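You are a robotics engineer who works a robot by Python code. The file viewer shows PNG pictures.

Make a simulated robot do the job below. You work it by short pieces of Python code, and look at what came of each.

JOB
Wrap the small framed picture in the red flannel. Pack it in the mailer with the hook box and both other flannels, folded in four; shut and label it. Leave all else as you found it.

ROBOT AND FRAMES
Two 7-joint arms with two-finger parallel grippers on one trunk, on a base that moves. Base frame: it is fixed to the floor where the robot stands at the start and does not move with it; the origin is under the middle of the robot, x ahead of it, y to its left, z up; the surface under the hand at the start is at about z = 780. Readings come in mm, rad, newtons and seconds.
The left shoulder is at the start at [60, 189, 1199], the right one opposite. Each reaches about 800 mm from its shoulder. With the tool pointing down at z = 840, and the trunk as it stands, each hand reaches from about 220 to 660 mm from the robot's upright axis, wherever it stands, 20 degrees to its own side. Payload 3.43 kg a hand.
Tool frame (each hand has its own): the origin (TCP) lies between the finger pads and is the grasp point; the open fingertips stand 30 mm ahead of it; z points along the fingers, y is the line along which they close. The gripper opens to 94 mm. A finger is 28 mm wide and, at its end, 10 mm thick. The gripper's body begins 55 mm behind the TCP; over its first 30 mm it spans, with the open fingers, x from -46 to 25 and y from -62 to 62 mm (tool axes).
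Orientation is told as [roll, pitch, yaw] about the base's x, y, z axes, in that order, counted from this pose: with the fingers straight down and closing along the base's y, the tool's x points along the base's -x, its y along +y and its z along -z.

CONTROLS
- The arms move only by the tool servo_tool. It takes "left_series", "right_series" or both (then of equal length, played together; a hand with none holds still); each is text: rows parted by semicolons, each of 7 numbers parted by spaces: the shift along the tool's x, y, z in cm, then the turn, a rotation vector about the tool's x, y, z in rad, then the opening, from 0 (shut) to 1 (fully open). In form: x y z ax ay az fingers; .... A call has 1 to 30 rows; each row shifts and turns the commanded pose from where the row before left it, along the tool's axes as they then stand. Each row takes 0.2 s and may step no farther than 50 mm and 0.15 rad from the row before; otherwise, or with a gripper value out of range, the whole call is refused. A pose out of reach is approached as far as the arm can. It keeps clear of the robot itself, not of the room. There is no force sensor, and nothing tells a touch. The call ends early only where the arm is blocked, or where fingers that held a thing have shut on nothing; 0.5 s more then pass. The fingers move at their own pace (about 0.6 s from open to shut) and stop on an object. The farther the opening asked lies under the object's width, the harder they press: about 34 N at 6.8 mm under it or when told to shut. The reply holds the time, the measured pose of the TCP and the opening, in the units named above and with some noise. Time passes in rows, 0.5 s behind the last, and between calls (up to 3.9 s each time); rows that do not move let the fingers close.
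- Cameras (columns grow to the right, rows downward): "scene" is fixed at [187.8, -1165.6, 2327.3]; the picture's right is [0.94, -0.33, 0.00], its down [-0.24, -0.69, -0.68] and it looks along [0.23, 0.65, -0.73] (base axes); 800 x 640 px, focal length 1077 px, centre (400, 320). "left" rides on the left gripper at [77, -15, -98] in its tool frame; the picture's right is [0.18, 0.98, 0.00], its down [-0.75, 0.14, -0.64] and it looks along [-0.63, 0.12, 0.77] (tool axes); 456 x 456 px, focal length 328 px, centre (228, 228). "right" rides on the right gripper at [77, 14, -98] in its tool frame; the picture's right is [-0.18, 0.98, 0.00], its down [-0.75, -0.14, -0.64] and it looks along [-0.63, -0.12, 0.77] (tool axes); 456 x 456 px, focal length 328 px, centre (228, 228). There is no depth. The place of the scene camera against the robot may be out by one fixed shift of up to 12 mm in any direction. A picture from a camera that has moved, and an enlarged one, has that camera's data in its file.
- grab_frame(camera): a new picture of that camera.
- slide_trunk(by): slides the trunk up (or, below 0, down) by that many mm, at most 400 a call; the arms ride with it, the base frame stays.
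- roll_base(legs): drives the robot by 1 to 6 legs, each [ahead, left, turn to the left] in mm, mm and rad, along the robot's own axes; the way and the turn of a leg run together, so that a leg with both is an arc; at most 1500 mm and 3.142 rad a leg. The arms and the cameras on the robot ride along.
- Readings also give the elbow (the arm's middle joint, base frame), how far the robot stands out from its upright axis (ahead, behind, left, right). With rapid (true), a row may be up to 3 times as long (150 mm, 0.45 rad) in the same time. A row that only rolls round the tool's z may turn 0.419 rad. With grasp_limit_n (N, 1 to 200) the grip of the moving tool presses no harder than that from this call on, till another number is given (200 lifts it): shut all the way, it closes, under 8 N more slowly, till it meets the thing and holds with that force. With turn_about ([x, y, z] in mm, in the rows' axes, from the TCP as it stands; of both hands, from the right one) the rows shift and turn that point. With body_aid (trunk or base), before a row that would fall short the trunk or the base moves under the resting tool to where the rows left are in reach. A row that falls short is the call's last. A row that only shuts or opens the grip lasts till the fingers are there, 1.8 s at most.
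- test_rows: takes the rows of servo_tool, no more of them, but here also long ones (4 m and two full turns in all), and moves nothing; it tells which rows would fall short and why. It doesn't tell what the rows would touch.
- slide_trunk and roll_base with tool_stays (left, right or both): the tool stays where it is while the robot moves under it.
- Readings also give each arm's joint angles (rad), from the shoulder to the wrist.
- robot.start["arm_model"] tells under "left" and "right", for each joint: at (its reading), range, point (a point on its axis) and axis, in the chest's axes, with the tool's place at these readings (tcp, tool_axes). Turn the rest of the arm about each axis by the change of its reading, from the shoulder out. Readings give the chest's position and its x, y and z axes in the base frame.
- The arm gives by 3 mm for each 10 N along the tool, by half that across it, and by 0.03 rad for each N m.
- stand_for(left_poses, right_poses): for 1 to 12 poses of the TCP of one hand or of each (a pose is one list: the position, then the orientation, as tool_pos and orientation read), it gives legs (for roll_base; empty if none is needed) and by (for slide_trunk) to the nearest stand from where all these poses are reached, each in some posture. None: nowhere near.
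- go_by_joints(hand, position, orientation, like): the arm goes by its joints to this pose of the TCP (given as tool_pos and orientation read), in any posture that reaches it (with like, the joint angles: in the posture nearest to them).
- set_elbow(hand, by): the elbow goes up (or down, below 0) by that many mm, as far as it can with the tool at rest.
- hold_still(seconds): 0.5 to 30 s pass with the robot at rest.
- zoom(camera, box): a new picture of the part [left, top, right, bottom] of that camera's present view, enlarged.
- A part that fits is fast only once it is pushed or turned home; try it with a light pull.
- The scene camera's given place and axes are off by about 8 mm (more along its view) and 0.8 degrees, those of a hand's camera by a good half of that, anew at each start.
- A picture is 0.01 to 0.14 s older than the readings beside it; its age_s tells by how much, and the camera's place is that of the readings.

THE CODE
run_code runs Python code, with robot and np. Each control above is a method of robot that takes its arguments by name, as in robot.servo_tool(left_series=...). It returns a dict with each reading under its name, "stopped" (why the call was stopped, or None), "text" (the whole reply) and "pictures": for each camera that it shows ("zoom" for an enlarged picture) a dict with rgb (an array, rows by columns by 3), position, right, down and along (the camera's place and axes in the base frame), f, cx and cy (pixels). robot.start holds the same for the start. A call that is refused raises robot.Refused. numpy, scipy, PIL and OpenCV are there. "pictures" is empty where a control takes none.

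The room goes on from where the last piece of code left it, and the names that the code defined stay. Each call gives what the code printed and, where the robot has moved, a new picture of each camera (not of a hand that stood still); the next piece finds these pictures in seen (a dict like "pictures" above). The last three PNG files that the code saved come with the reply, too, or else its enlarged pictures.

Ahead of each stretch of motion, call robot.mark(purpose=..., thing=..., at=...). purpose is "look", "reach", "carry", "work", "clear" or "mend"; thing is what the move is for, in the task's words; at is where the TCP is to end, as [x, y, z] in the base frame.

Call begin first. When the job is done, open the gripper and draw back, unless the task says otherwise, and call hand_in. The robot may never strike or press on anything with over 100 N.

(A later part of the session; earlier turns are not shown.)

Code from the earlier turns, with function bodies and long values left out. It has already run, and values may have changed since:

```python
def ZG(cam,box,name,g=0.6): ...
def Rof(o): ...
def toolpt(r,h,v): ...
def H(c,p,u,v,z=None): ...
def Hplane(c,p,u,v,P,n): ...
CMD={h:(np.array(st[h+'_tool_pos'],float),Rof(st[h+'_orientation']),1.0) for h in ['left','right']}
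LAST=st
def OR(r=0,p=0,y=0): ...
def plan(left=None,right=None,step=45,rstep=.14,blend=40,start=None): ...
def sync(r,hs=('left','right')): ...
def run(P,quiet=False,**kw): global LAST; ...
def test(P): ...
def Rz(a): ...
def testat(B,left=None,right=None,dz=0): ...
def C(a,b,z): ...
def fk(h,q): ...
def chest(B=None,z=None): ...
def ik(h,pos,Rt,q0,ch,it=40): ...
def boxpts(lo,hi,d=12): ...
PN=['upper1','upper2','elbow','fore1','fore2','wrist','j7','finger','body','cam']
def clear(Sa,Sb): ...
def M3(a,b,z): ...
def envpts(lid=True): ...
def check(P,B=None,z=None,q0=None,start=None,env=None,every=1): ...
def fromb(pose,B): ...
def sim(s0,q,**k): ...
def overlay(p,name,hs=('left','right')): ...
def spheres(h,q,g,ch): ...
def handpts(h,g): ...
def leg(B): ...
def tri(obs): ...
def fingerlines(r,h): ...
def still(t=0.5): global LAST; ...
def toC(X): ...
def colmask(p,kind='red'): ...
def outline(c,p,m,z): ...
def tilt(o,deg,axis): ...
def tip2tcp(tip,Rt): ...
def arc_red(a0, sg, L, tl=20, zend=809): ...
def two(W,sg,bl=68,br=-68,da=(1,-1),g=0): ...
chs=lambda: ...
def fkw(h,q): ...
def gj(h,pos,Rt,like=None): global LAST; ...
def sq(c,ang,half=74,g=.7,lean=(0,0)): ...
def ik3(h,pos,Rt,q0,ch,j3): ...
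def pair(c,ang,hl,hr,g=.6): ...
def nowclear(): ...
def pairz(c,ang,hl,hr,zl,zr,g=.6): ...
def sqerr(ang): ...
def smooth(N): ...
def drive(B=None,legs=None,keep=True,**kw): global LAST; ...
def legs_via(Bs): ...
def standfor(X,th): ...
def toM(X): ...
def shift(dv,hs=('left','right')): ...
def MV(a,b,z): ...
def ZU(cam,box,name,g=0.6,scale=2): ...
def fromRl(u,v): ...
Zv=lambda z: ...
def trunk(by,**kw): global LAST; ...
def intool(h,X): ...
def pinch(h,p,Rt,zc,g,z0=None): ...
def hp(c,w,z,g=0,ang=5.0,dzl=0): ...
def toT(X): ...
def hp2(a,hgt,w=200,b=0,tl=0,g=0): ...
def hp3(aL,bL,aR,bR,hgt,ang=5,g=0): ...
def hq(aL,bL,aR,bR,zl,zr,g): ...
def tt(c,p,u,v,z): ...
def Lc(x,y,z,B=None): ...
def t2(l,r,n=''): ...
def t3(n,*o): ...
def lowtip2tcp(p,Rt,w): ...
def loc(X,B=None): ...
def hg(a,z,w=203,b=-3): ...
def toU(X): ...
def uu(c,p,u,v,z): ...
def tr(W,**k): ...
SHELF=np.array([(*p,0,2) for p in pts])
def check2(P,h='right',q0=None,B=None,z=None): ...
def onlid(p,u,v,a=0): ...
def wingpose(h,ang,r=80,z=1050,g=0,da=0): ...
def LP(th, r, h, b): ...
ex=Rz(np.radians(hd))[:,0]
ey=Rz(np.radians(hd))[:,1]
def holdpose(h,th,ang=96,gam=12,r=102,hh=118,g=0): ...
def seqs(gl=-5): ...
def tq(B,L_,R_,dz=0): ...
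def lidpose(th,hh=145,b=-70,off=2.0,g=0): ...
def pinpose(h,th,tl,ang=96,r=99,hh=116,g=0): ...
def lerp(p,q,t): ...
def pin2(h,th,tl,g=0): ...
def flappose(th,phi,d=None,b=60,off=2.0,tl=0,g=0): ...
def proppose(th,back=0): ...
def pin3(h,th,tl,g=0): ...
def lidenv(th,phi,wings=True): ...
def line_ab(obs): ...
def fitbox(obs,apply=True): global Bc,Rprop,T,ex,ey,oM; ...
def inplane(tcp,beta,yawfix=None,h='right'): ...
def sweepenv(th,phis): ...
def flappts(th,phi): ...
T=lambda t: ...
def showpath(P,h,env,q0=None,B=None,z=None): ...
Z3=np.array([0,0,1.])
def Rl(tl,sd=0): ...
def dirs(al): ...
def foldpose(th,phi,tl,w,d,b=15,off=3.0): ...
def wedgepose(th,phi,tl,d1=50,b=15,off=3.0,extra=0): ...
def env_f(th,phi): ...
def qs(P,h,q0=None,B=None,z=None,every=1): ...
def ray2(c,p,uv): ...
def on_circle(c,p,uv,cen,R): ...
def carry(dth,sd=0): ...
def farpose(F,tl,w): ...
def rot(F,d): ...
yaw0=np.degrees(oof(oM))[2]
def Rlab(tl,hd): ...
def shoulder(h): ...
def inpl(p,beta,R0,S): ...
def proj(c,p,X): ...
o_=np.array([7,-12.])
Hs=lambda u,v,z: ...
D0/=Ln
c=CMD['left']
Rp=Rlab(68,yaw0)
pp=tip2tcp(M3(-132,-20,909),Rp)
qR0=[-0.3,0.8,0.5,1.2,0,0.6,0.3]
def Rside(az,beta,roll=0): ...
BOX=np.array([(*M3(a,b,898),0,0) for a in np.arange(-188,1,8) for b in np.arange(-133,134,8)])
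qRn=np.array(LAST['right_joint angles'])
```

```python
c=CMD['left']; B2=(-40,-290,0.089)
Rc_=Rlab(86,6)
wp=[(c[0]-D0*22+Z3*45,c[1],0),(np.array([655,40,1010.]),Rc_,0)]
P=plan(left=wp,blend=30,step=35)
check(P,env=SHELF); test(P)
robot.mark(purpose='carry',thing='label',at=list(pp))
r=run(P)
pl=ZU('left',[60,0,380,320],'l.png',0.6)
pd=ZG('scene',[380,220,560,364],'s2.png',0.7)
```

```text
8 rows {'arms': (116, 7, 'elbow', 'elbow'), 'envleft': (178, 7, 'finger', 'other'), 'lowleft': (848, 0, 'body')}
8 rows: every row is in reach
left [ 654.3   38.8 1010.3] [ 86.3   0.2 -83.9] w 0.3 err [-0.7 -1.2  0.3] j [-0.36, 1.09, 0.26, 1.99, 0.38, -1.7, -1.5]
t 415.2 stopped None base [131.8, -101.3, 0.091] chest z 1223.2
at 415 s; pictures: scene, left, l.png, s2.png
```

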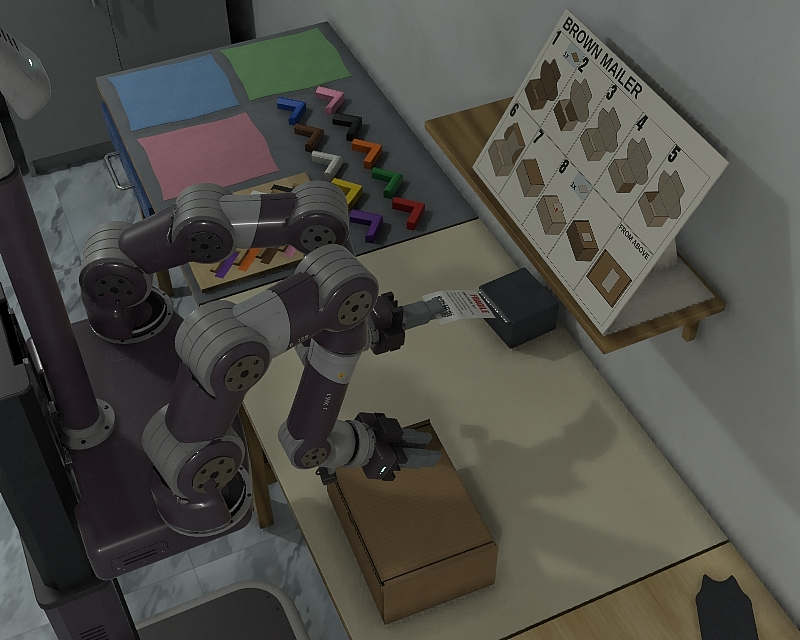

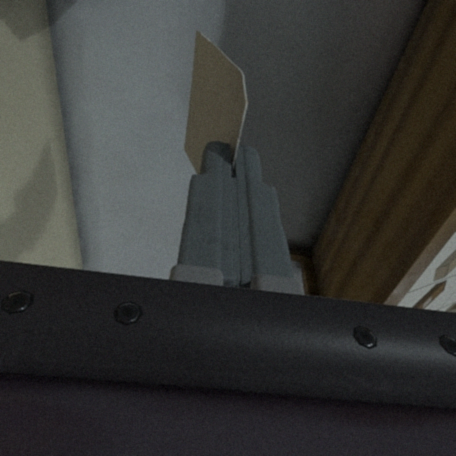

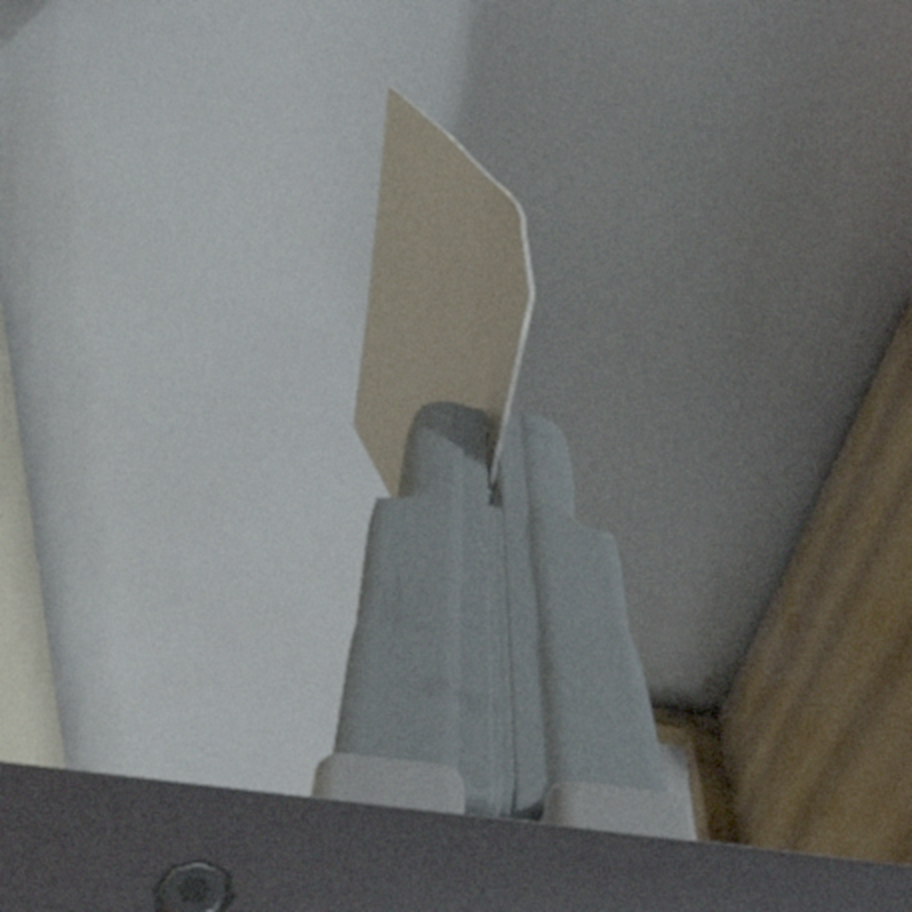

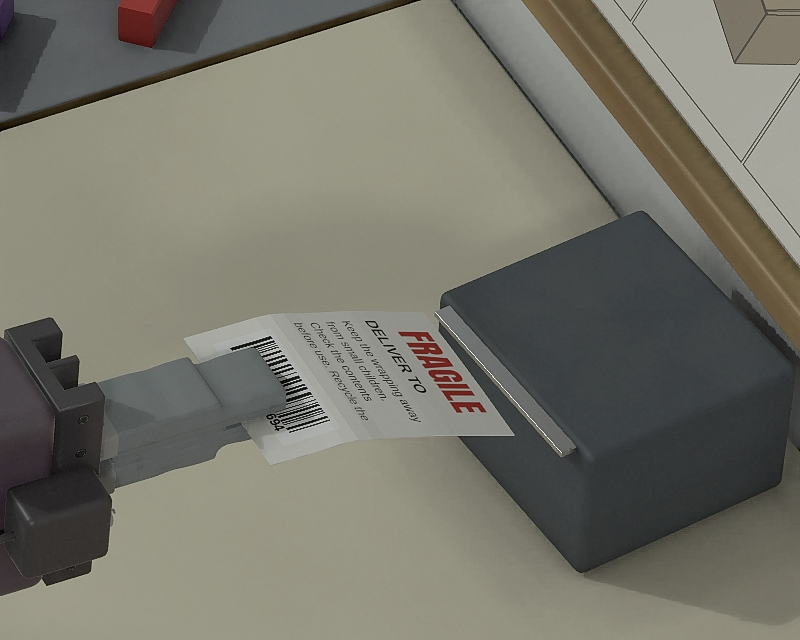

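```python
Rt=Rof(LAST['left_orientation']); t0=np.array(LAST['left_tool_pos'])
it=lambda X: Rt.T@(X-t0)
for uv,x in [((533,295),38.2),((523,210),38.2),((455,140),38.2),((390,88),38.2),((354,425),-37.8),((496,478),14)]:
    print(uv,it(Hplane('left',pl,*uv,t0+Rt[:,0]*x,Rt[:,0])).round(1))
for nm,a,b in [('NL',(184,337),(533,295)),('FL',(424,313),(390,88)),('FR',(514,435),(354,425))]:
    X,e=tri([('scene',pd,tuple(np.array(a)+o_*140/180)),('left',pl,b)]); print(nm,it(X).round(1),e)
robot.mark(purpose='carry',thing='label',at=list(pp))
r=drive(B2); sync(LAST)
```

```text
(533, 295) [38.2  1.5 13.9]
(523, 210) [38.2  1.7 49.8]
(455, 140) [38.2 -9.2 86.2]
(390, 88) [ 38.2 -23.2 120.4]
(354, 425) [-37.8 -23.2 121.5]
(496, 478) [14.   1.8 12.7]
NL [38.7  1.3 12.4] [0.1, 0.1]
FL [ 37.6 -23.6 122.3] [0.4, 0.4]
FR [-38.2 -23.5 121.6] [0.4, 0.4]
left [ 488.2 -151.  1011.4] [ 86.1   0.  -83.8] w 0.3 err [-0.3  0.7  1.4] j [-0.36, 1.09, 0.26, 1.99, 0.38, -1.69, -1.5]
right [ 375.5 -421.8 1003.6] [  0.3 -57.7   2.4] w 27.3 err [-0.7  0.7  0.5] j [-0.19, 0.42, 0.88, 2.22, 0.2, -1.36, 0.09]
t 417.5 stopped None base [-34.7, -293.0, 0.091] chest z 1223.2
at 417 s; pictures: scene, right, left
```

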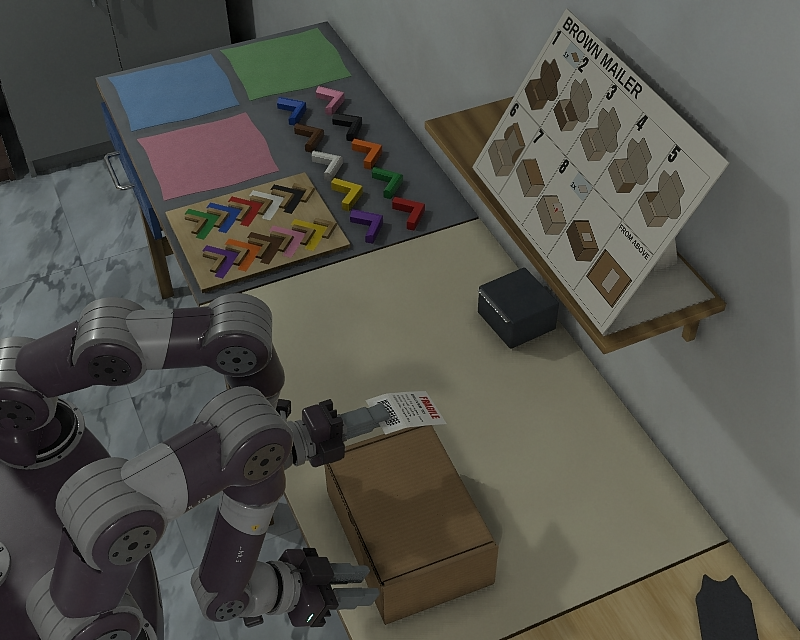

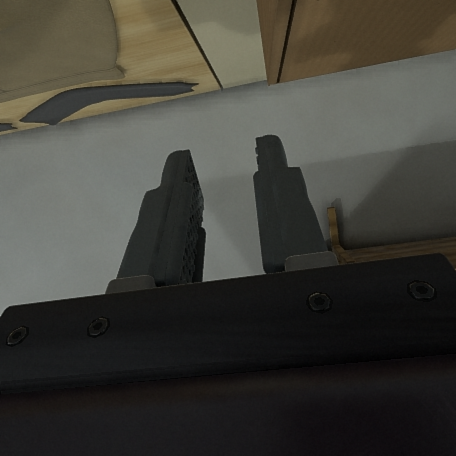

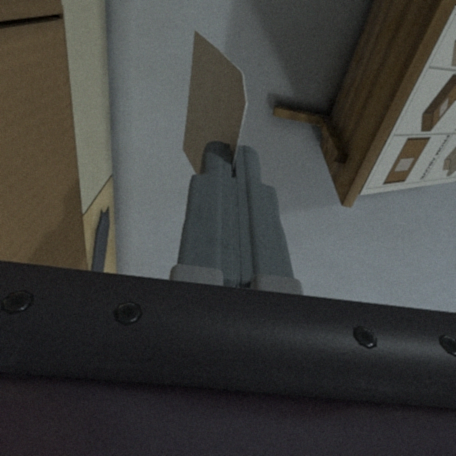

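```python
Rp=Rlab(70,yaw0)
def lpose(a,h,b=-20,g=0): return tip2tcp(M3(a,b,898+h),Rp),Rp,g
Rr=Rside(yaw0+75,42)
def rpose(a,b,h,Rr=Rr,g=0): return M3(a,b,898+h)-Rr@[12.5,0,29],Rr,g
P=plan(left=[(M3(-135,20,1008),Rlab(78,yaw0+1),0),lpose(-116,68)],right=[(M3(-150,-185,1000),Rside(yaw0+35,52),0.1),rpose(-56,-95,50)],blend=40,step=40,rstep=.14)
check(P,env=BOX); test(P); q=qs(P['left'],'left',every=4); q=qs(P['right'],'right',every=2)
```

```text
11 rows {'arms': (66, 10, 'finger', 'finger'), 'envleft': (59, 10, 'finger', 'wall'), 'lowleft': (952, 10, 'body'), 'envright': (48, 10, 'finger', 'wall'), 'lowright': (972, 0, 'cam')}
11 rows: every row is in reach
0 [-123.   85. 1011.] -0.38 1.09 0.25 1.98 0.39 -1.65 -1.50 0 w 0
4 [-132.   35. 1007.] -0.52 1.05 0.22 1.99 0.50 -1.49 -1.51 0 w 0
8 [-142.   -9.  985.] -0.64 1.06 0.18 1.96 0.59 -1.31 -1.54 0 w 0
10 [-144.  -20.  976.] -0.66 1.07 0.17 1.94 0.61 -1.25 -1.55 0 w 0
0 [-236. -175. 1003.] -0.08 0.43 0.83 2.18 0.04 -1.30 0.01 0 w 26
2 [-192. -180. 1002.] 0.16 0.48 0.70 2.08 -0.42 -1.05 -0.06 0 w 18
4 [-150. -180.  999.] 0.25 0.60 0.53 1.91 -0.89 -0.83 0.10 0 w 10
6 [-114. -153.  991.] 0.21 0.76 0.35 1.73 -1.31 -0.72 0.36 0 w 6
8 [ -79. -122.  983.] 0.14 0.97 0.16 1.51 -1.79 -0.74 0.72 0 w 2
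10 [ -59. -105.  978.] 0.10 1.11 0.05 1.33 -2.05 -0.83 0.93 0 w 0
at 417 s; pictures: scene
```

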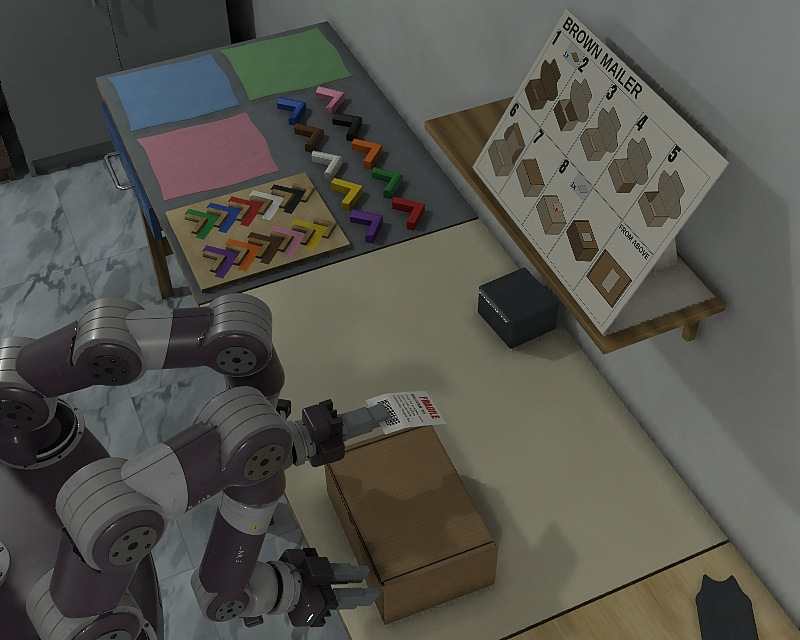

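```python
P=plan(left=[(M3(-135,20,1008),Rlab(78,yaw0+1),0),lpose(-116,66)],right=[(M3(-135,-185,995),Rside(yaw0+42,50),0)],blend=40,step=35,rstep=.14)
check(P,env=BOX)
robot.mark(purpose='carry',thing='label',at=list(lpose(-130,17)[0]))
r=run(P)
pl=ZU('left',[0,0,380,320],'l.png',0.6)
pd=ZG('scene',[300,410,520,600],'s2.png',0.7)
```

```text
7 rows {'arms': (108, 6, 'body', 'body'), 'envleft': (57, 6, 'finger', 'wall'), 'lowleft': (950, 6, 'body'), 'envright': (76, 6, 'finger', 'wall'), 'lowright': (972, 0, 'cam')}
left [ 472.2 -263.3  974. ] [ 70.1  -0.1 -87.4] w 0.3 err [ 0.9  0.  -0.3] j [-0.66, 1.06, 0.2, 1.95, 0.61, -1.28, -1.53]
right [ 488.7 -426.8  995.6] [  0.1 -49.8  44.6] w 0.0 err [0.3 0.9 0.6] j [0.28, 0.65, 0.46, 1.85, -1.11, -0.78, 0.21]
t 419.8 stopped None base [-34.6, -292.9, 0.091] chest z 1223.2
at 420 s; pictures: scene, right, left, l.png, s2.png
```

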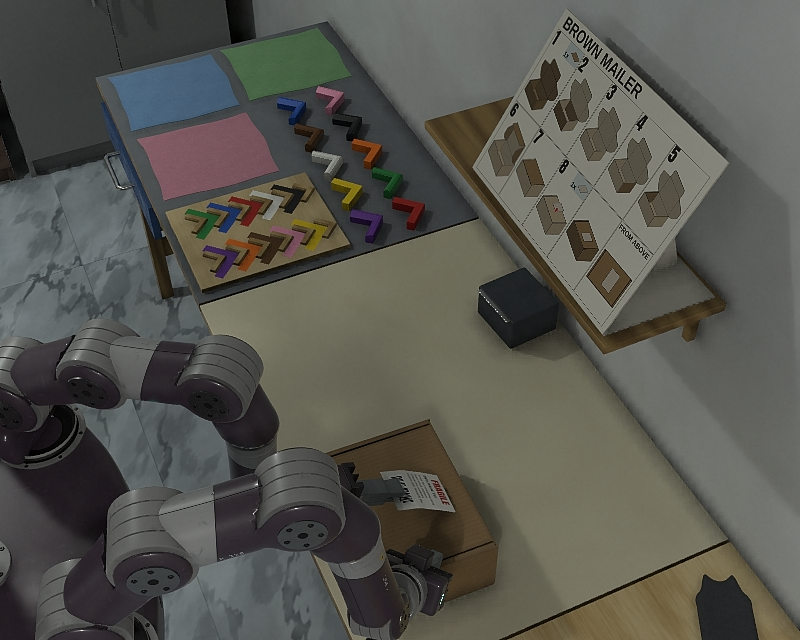

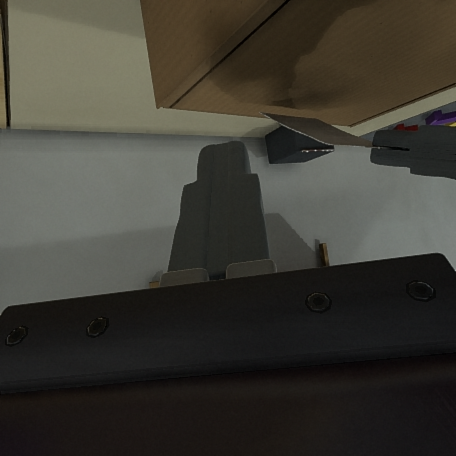

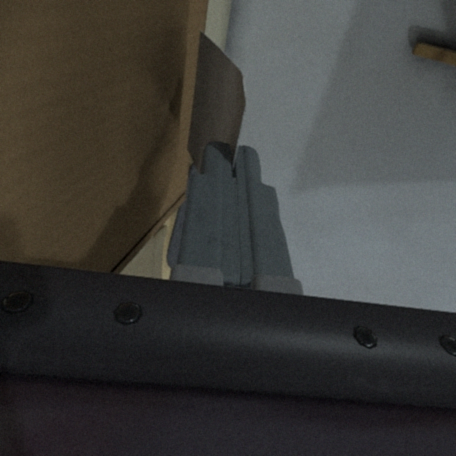

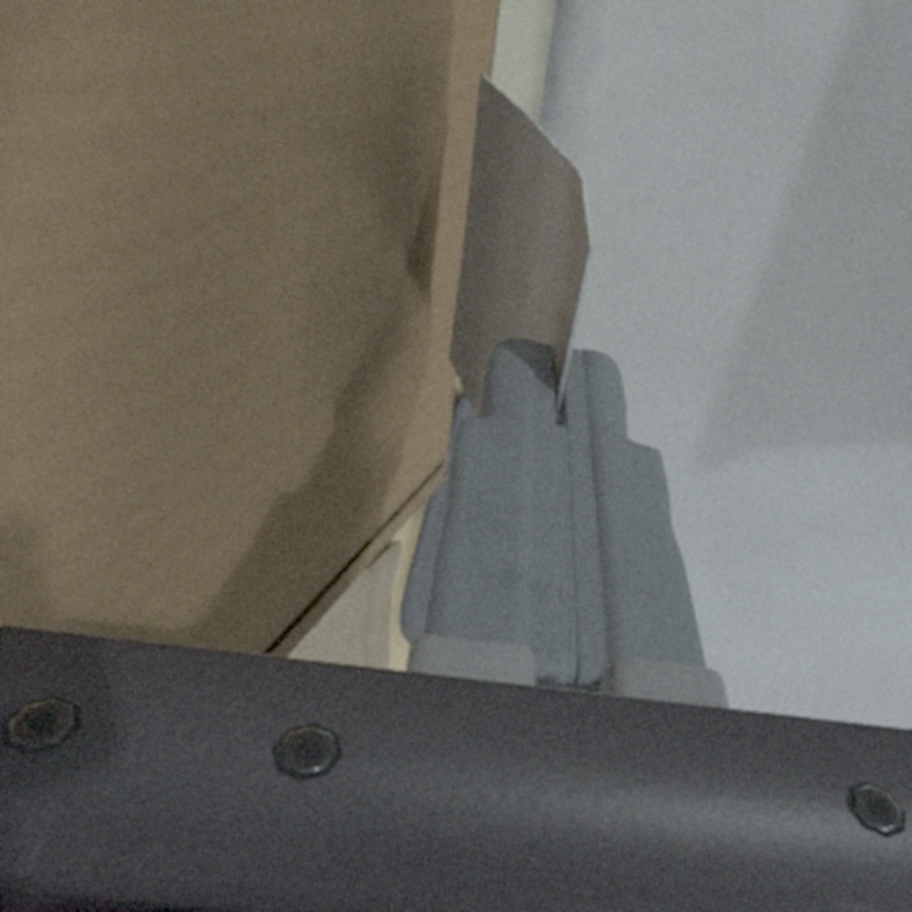

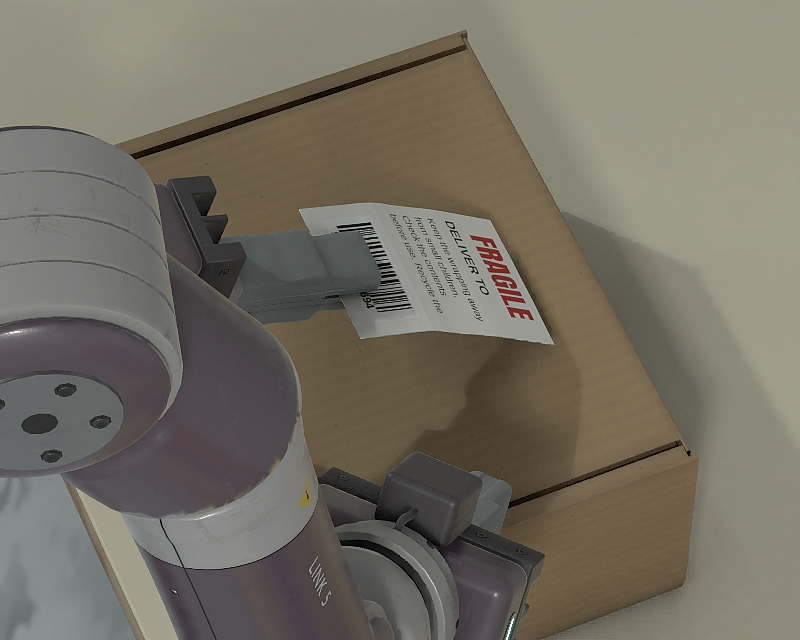

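```python
for nm,a,b in [('NL',(299,209),(590,248)),('FL',(490,221),(482,74)),('FR',(554,345),(450,357))]:
    X,e=tri([('scene',pd,a),('left',pl,b)]); print(nm,toM(X).round(1),e)
X,e=tri([('scene',pd,(554,345)),('right',seen['right'],(263,114))]); print('FR r',toM(X).round(1),e)
X,e=tri([('scene',pd,(698,458)),('right',seen['right'],(157,108))]); print('box BR r',toM(X).round(1),e)
print('box BL',toM(H('scene',pd,466,31,898)),'BR',toM(H('scene',pd,698,458,898)))
for v in ([38,1.5,13],[38,-21.5,122],[-38,-21.5,122]): print(toM(toolpt(LAST,'left',v)).round(1))
```

```text
NL [-133.6   18.   969.6] [1.8, 1.8]
FL [-37.2  16.5 911.2] [2.3, 2.3]
FR [-37.3 -59.3 911.3] [2.5, 2.5]
FR r [-37.5 -62.1 909.2] [1.8, 1.8]
box BR r [   1.  -137.7  897.7] [3.0, 3.0]
box BL [  1.1 133.8 898. ] BR [   0.5 -134.6  898. ]
[-130.5   18.   970.9]
[-35.8  17.6 912.1]
[-36.  -58.4 912.3]
at 420 s; pictures: none, as the robot has not moved
```

```python
Lrows=[lpose(a,h,-19) for a,h in [(-116,60),(-116.3,54),(-119.5,47),(-123,40),(-126,33),(-128.4,26),(-129.8,21),(-130.5,17.5)]]
PR=plan(right=[rpose(-60,-85,52),rpose(-55,-24,22)],blend=30,step=40)
n=len(PR['right']); print(n)
Lrows=[CMD['left']]*0+Lrows+[Lrows[-1]]*max(0,n-len(Lrows))
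Rrows=PR['right']+[PR['right'][-1]]*max(0,len(Lrows)-n)
P={'left':Lrows,'right':Rrows}
check(P,env=BOX); test(P)
for l,r_ in zip(Lrows,Rrows): print(toM(l[0]+l[1][:,2]*30).round(0),toM(r_[0]+r_[1]@[12.5,0,29]).round(0))
```

```text
8
8 rows {'arms': (55, 7, 'finger', 'finger'), 'envleft': (8, 7, 'finger', 'wall'), 'lowleft': (901, 7, 'body'), 'envright': (20, 7, 'finger', 'wall'), 'lowright': (954, 7, 'cam')}
8 rows: every row is in reach
[-116.  -19.  958.] [-117. -165.  965.]
[-116.  -19.  952.] [-104. -147.  961.]
[-120.  -19.  945.] [ -91. -128.  958.]
[-123.  -19.  938.] [ -78. -110.  955.]
[-126.  -19.  931.] [-65. -90. 950.]
[-128.  -19.  924.] [-58. -59. 937.]
[-130.  -19.  919.] [-56. -36. 926.]
[-131.  -19.  916.] [-55. -24. 920.]
at 420 s; pictures: scene
```

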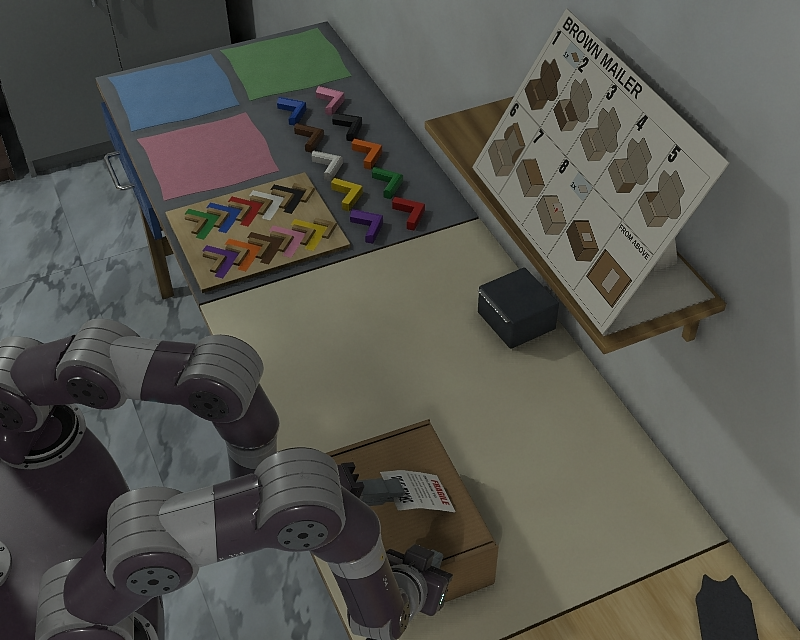

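```python
robot.mark(purpose='carry',thing='label',at=list(Lrows[-1][0]))
r=run(P)
pl=ZU('left',[40,0,340,300],'l.png',0.6)
pr=ZU('right',[130,0,430,300],'r.png',0.6)
pd=ZG('scene',[340,440,490,560],'s2.png',0.7)
```

```text
left [ 457.2 -261.2  925.1] [ 70.1  -0.1 -87.4] w 0.3 err [ 0.4  1.8 -0.7] j [-0.69, 1.2, 0.24, 1.85, 0.62, -1.34, -1.48]
right [ 558.1 -271.9  950.2] [ -0.1 -41.9  78. ] w 0.0 err [-0.3  1.   0.3] j [-0.05, 1.14, 0.1, 1.3, -1.92, -0.73, 0.91]
t 421.9 stopped None base [-34.6, -292.9, 0.091] chest z 1223.0
at 422 s; pictures: scene, right, left, l.png, r.png, s2.png
```

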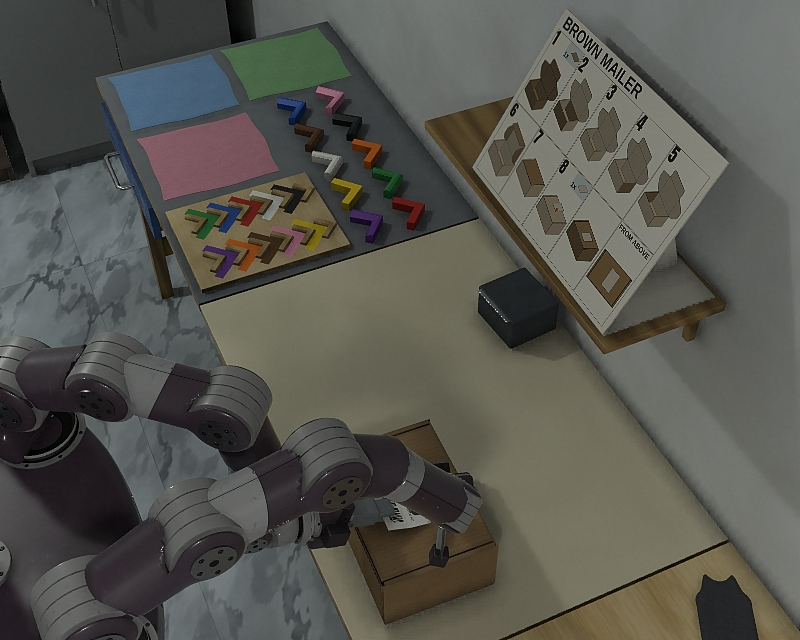

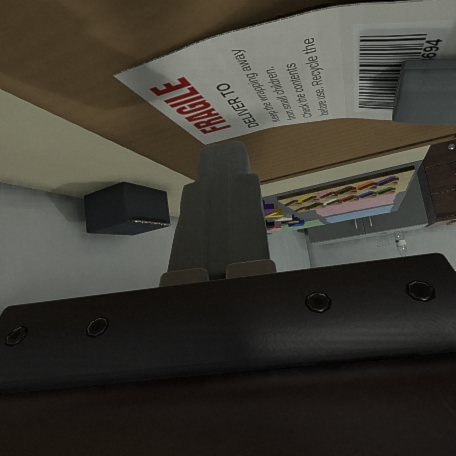

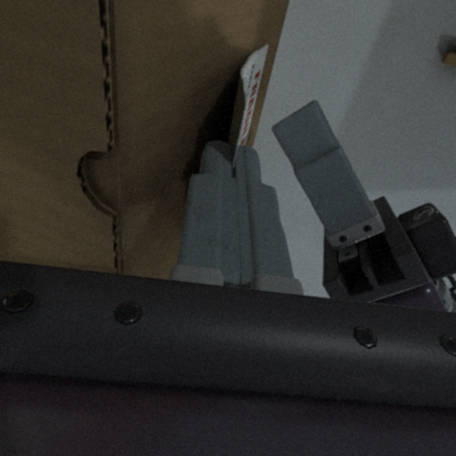

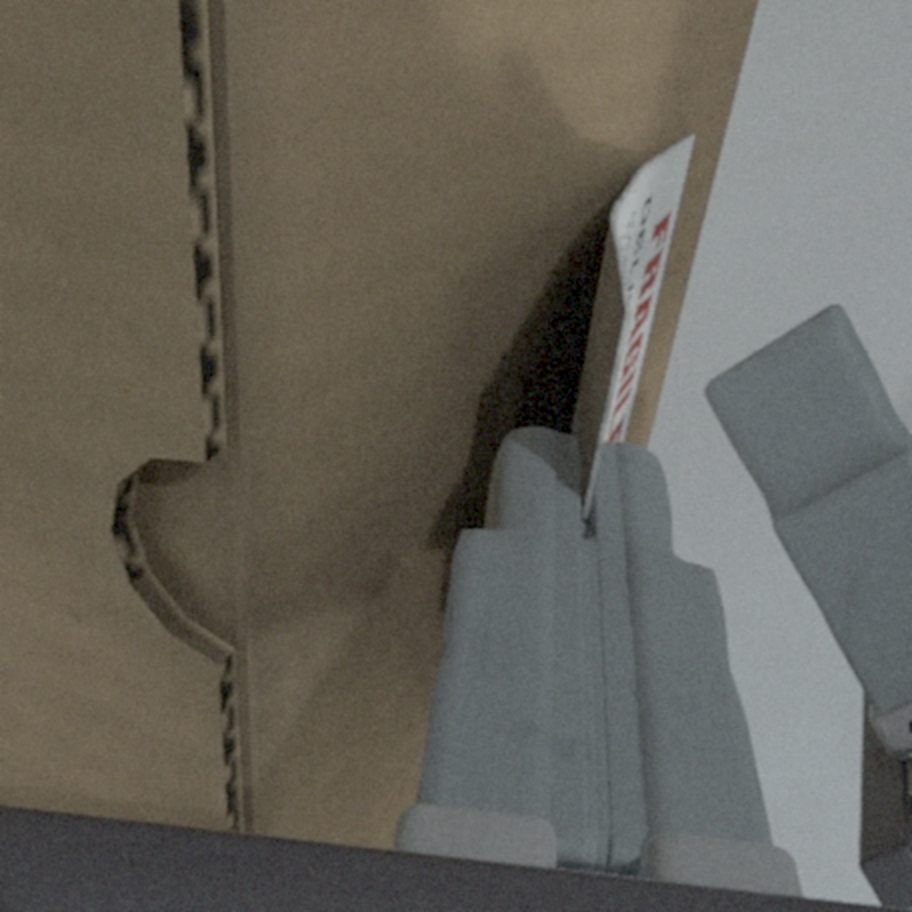

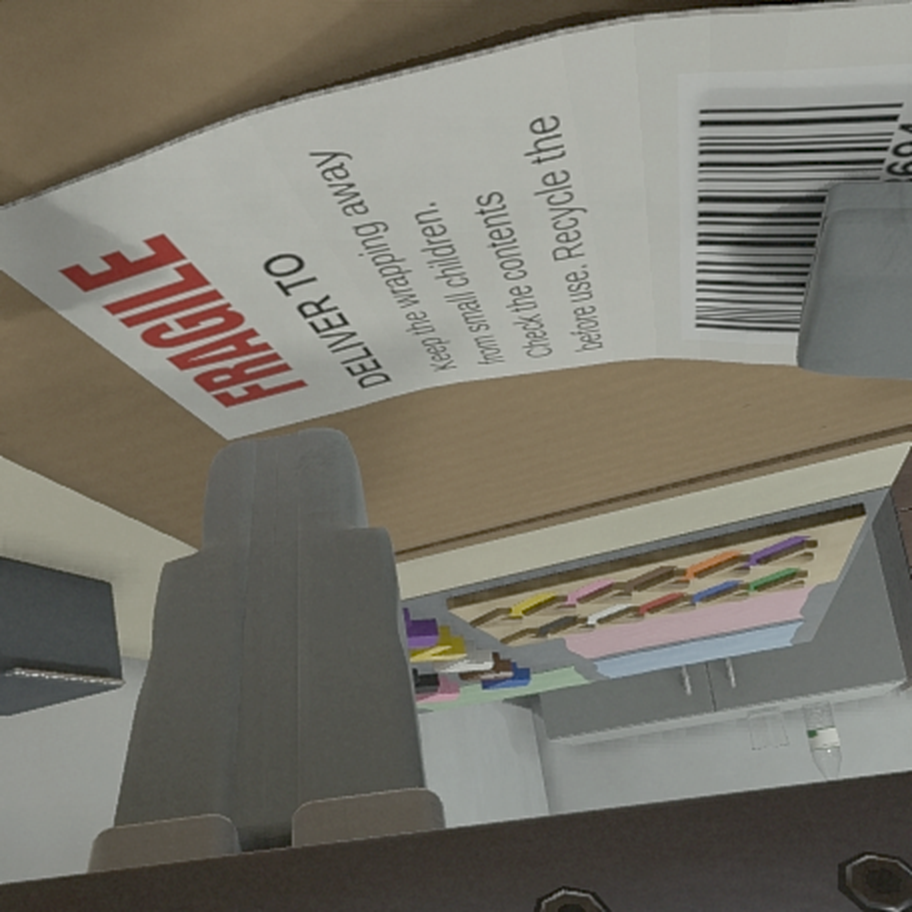

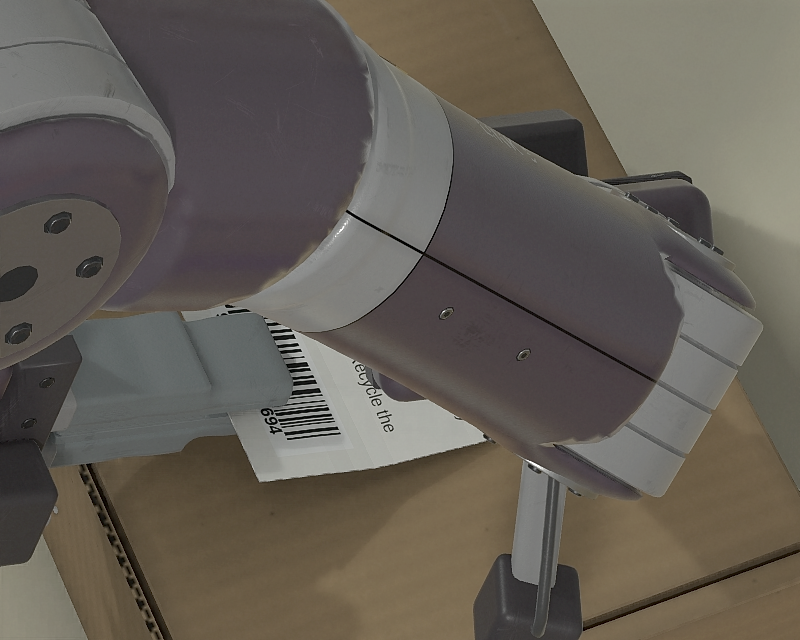

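```python
X,e=tri([('left',pl,(695,134)),('right',pr,(228,440))]); print('FL',toM(X).round(1),e)
print('FR',toM(H('right',seen['right'],114,75,X[2])).round(1))
tp=toolpt(LAST,'right',[12.5,10,29]); print('R tip model',toM(tp).round(1),proj('left',pl,tp).round(0), 'seen',toM(Hplane('left',pl,708,388,tp,ex)).round(1))
print('label FL by left cam',toM(Hplane('left',pl,695,134,M3(0,19,0),ey)).round(1))
```

```text
FL [-28.7  19.3 898.4] [1.6, 1.6]
FR [-31.9 -59.2 898.4]
R tip model [-65.  -20.4 920.2] [694. 411.] seen [-65.  -15.2 921.6]
label FL by left cam [-23.3  19.  898.8]
at 422 s; pictures: none, as the robot has not moved
```

```python
robot.mark(purpose='work',thing='label',at=list(rpose(-51,-21,-2)[0]))
r=run({'right':[rpose(-52,-22,11),rpose(-51,-21,4),rpose(-51,-21,0.5),rpose(-51,-21,-2)]})
pl=ZU('left',[140,0,340,200],'l.png',0.6)
pr=ZU('right',[100,0,456,300],'r.png',0.6)
```

```text
right [ 562.1 -268.7  929.9] [ -0.2 -42.2  78.2] w 0.0 err [-0.2  1.   4. ] j [-0.05, 1.21, 0.09, 1.24, -1.91, -0.73, 0.9]
t 423.0 stopped None base [-34.6, -292.9, 0.091] chest z 1223.2
at 423 s; pictures: scene, right, l.png, r.png
```

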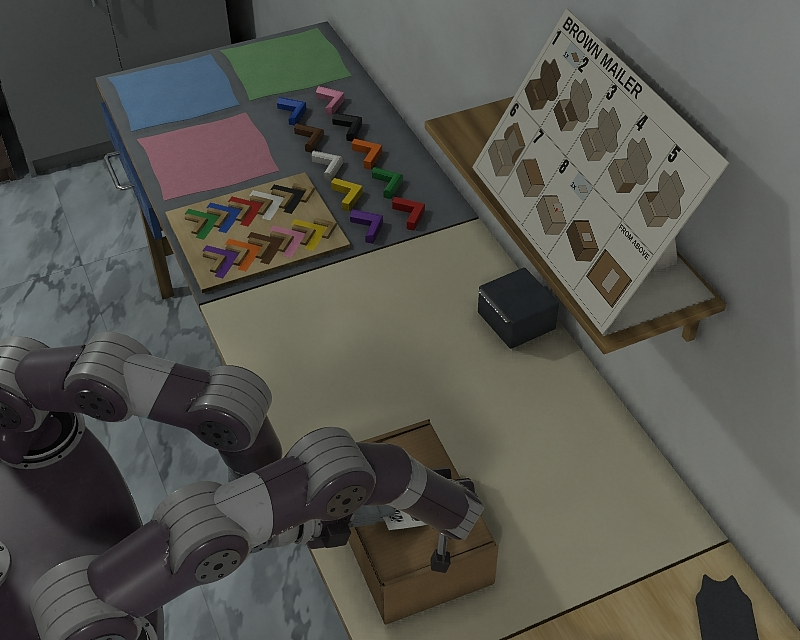

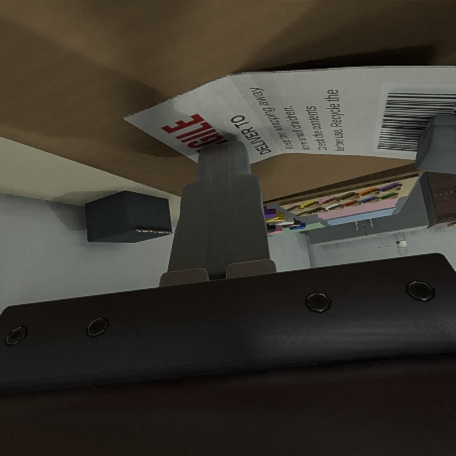

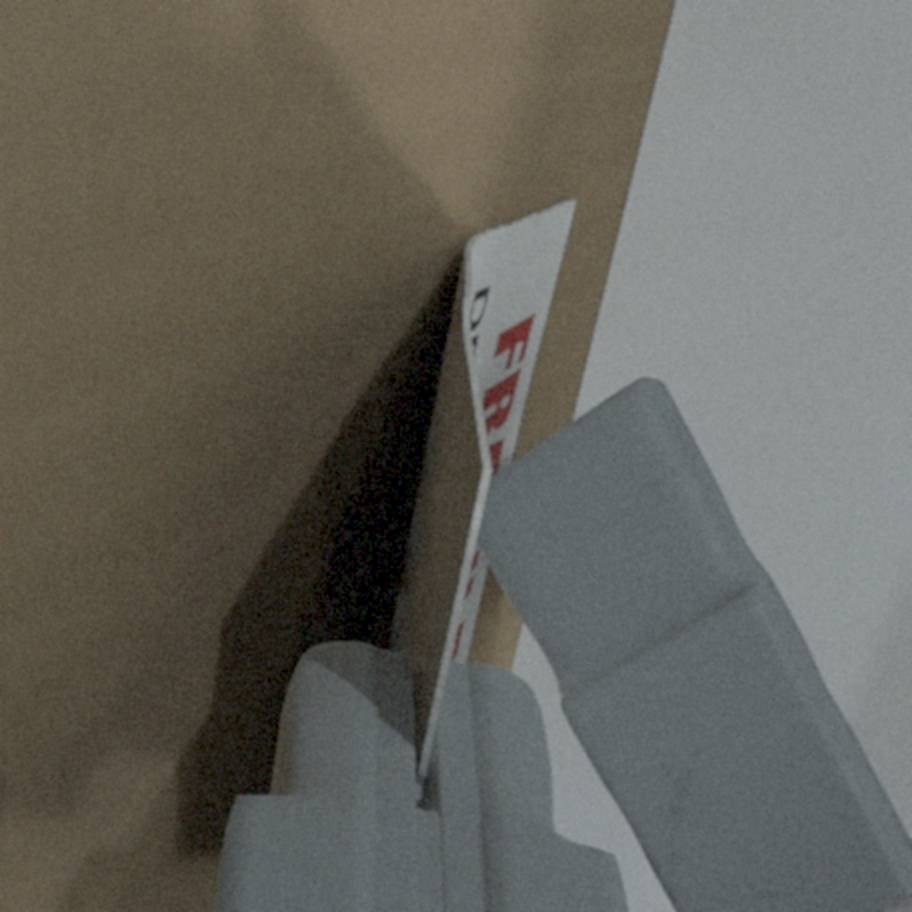

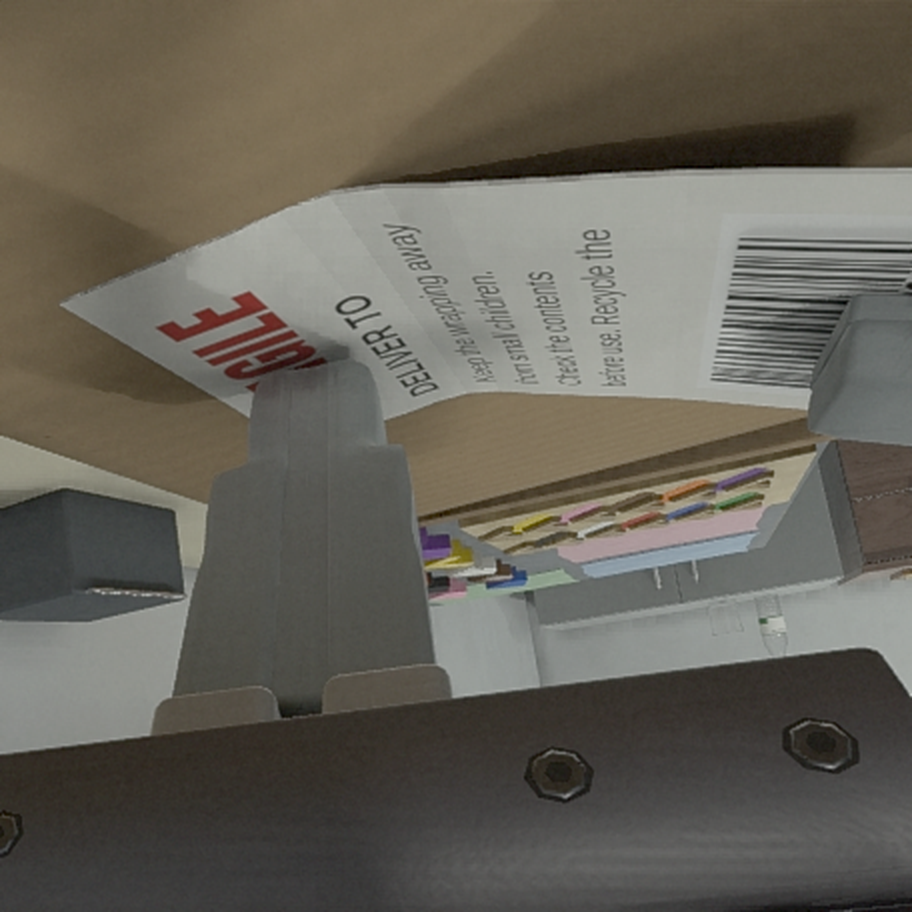

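```python
c=CMD['left']; zt=c[1][:,2]
rows=[(c[0]+Z3*1.5,c[1],0.08),(c[0]+Z3*3.5,c[1],0.16),(c[0]+Z3*3.5-zt*6,c[1],0.16),(c[0]+Z3*3.5-zt*16,c[1],0.16),(c[0]+Z3*3.5-zt*32,c[1],0.16),(c[0]+Z3*5-zt*52,c[1],0.2)]
rows[0]=(c[0]+Z3*3,c[1],0.16)
robot.mark(purpose='clear',thing='label',at=list(rows[-1][0]))
r=run({'left':rows})
pl=ZU('left',[100,0,340,240],'l.png',0.6)
pr=ZU('right',[100,0,456,300],'r.png',0.6)
```

```text
left [ 408.9 -264.7  947.6] [ 70.1   0.  -87.5] w 19.3 err [ 0.9  0.7 -0.9] j [-0.8, 1.1, 0.3, 2.0, 0.7, -1.41, -1.4]
t 425.3 stopped None base [-34.6, -292.9, 0.091] chest z 1223.0
at 425 s; pictures: scene, left, l.png, r.png
```

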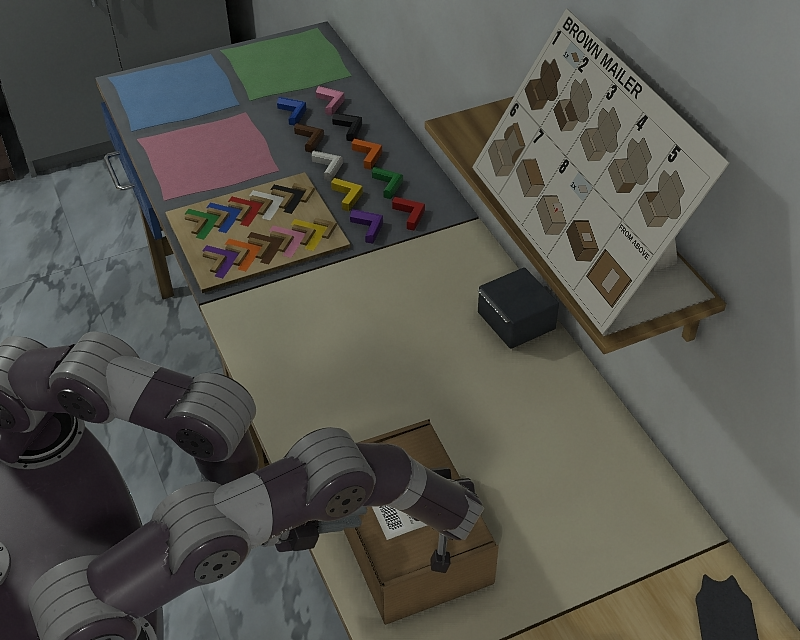

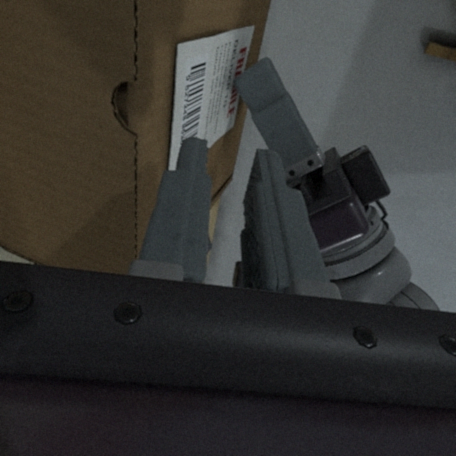

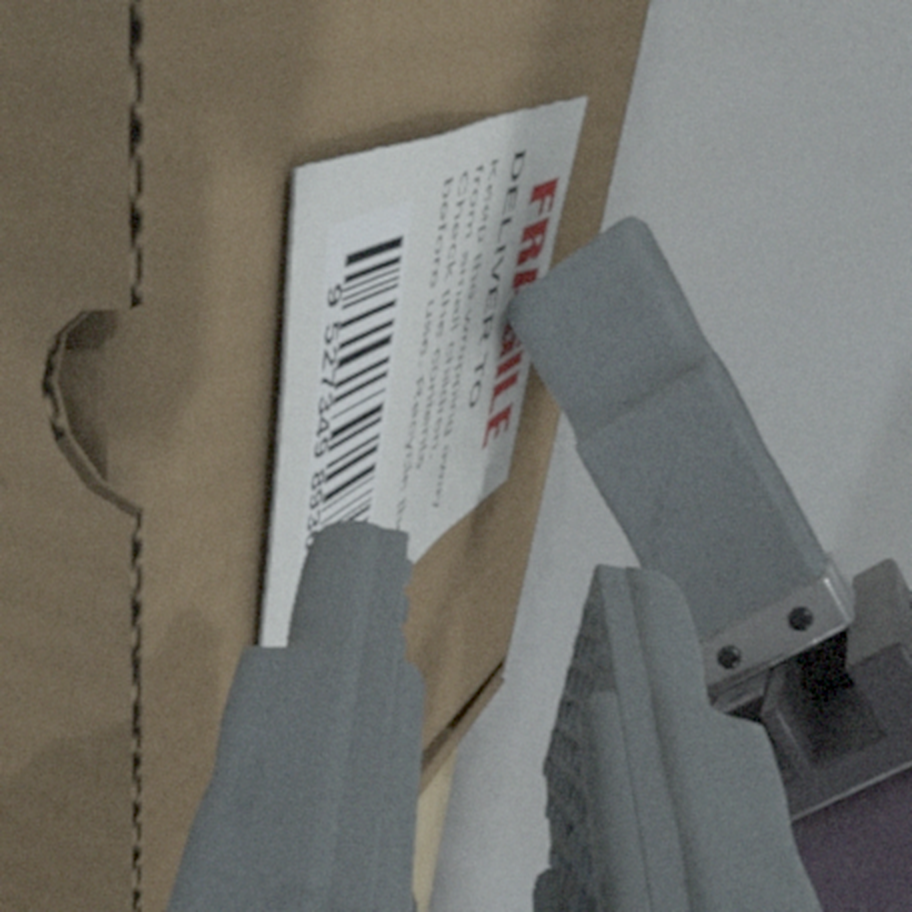

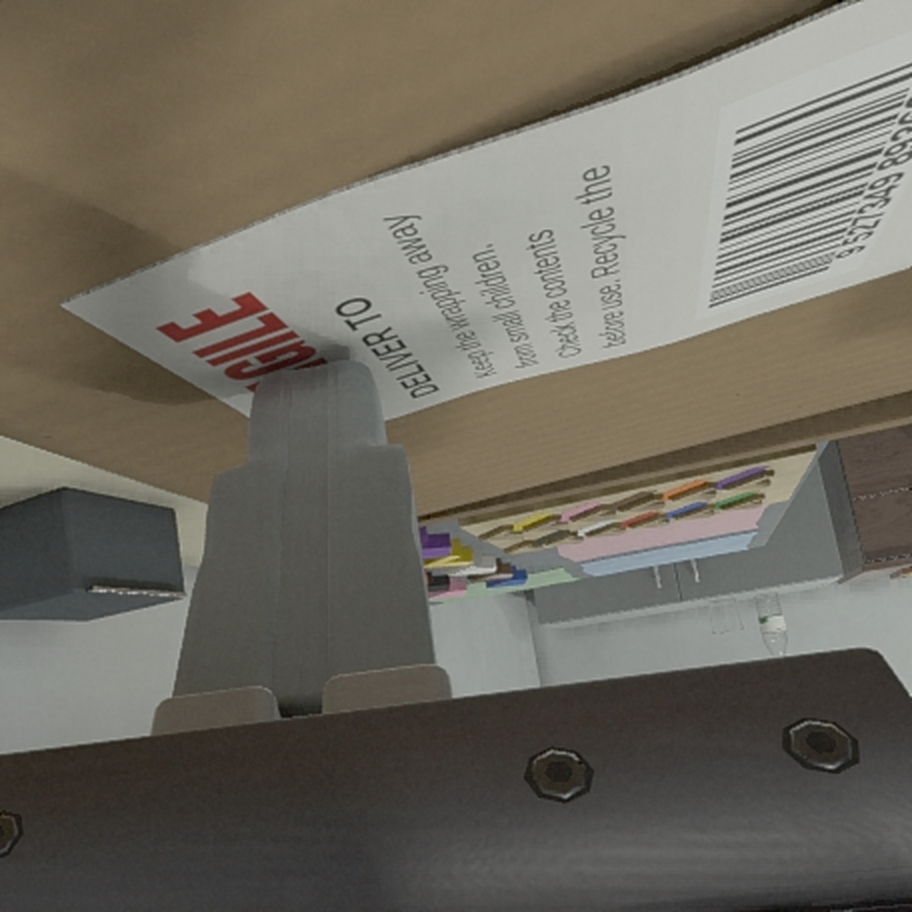

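```python
c=CMD['left']
Rrows=[rpose(-52,-21,8),rpose(-68,-21,14),rpose(-86,-21,12),rpose(-89,-21,5),rpose(-89,-21,1),rpose(-89,-21,-1.5),rpose(-89,-21,-1.5)]
Lend=(np.array([400,-150,1000.]),Rlab(66,-2),0.5)
PL=plan(left=[Lend],step=22)
n=max(len(PL['left']),len(Rrows))
P={'left':PL['left']+[PL['left'][-1]]*(n-len(PL['left'])),'right':Rrows+[Rrows[-1]]*(n-len(Rrows))}
check(P,env=BOX); test(P)
robot.mark(purpose='work',thing='label',at=list(Rrows[-1][0]))
r=run(P)
pr=ZU('right',[0,0,456,300],'r.png',0.6)
```

```text
8 rows {'arms': (48, 0, 'elbow', 'upper2'), 'envleft': (25, 0, 'finger', 'wall'), 'lowleft': (929, 0, 'body'), 'envright': (2, 4, 'finger', 'wall'), 'lowright': (931, 7, 'cam')}
8 rows: every row is in reach
left [ 400.8 -148.6  999.7] [ 66.    0.  -92.2] w 45.3 err [ 0.8  1.4 -0.3] j [-0.3, 0.85, 0.4, 2.3, 0.16, -1.56, -1.5]
right [ 524.4 -270.5  928.1] [ -0.1 -42.   77.9] w 0.0 err [0.1 1.1 1.7] j [-0.06, 1.09, 0.2, 1.4, -1.75, -0.69, 0.7]
t 427.3 stopped None base [-34.6, -292.9, 0.091] chest z 1223.0
at 427 s; pictures: scene, right, left, r.png
```

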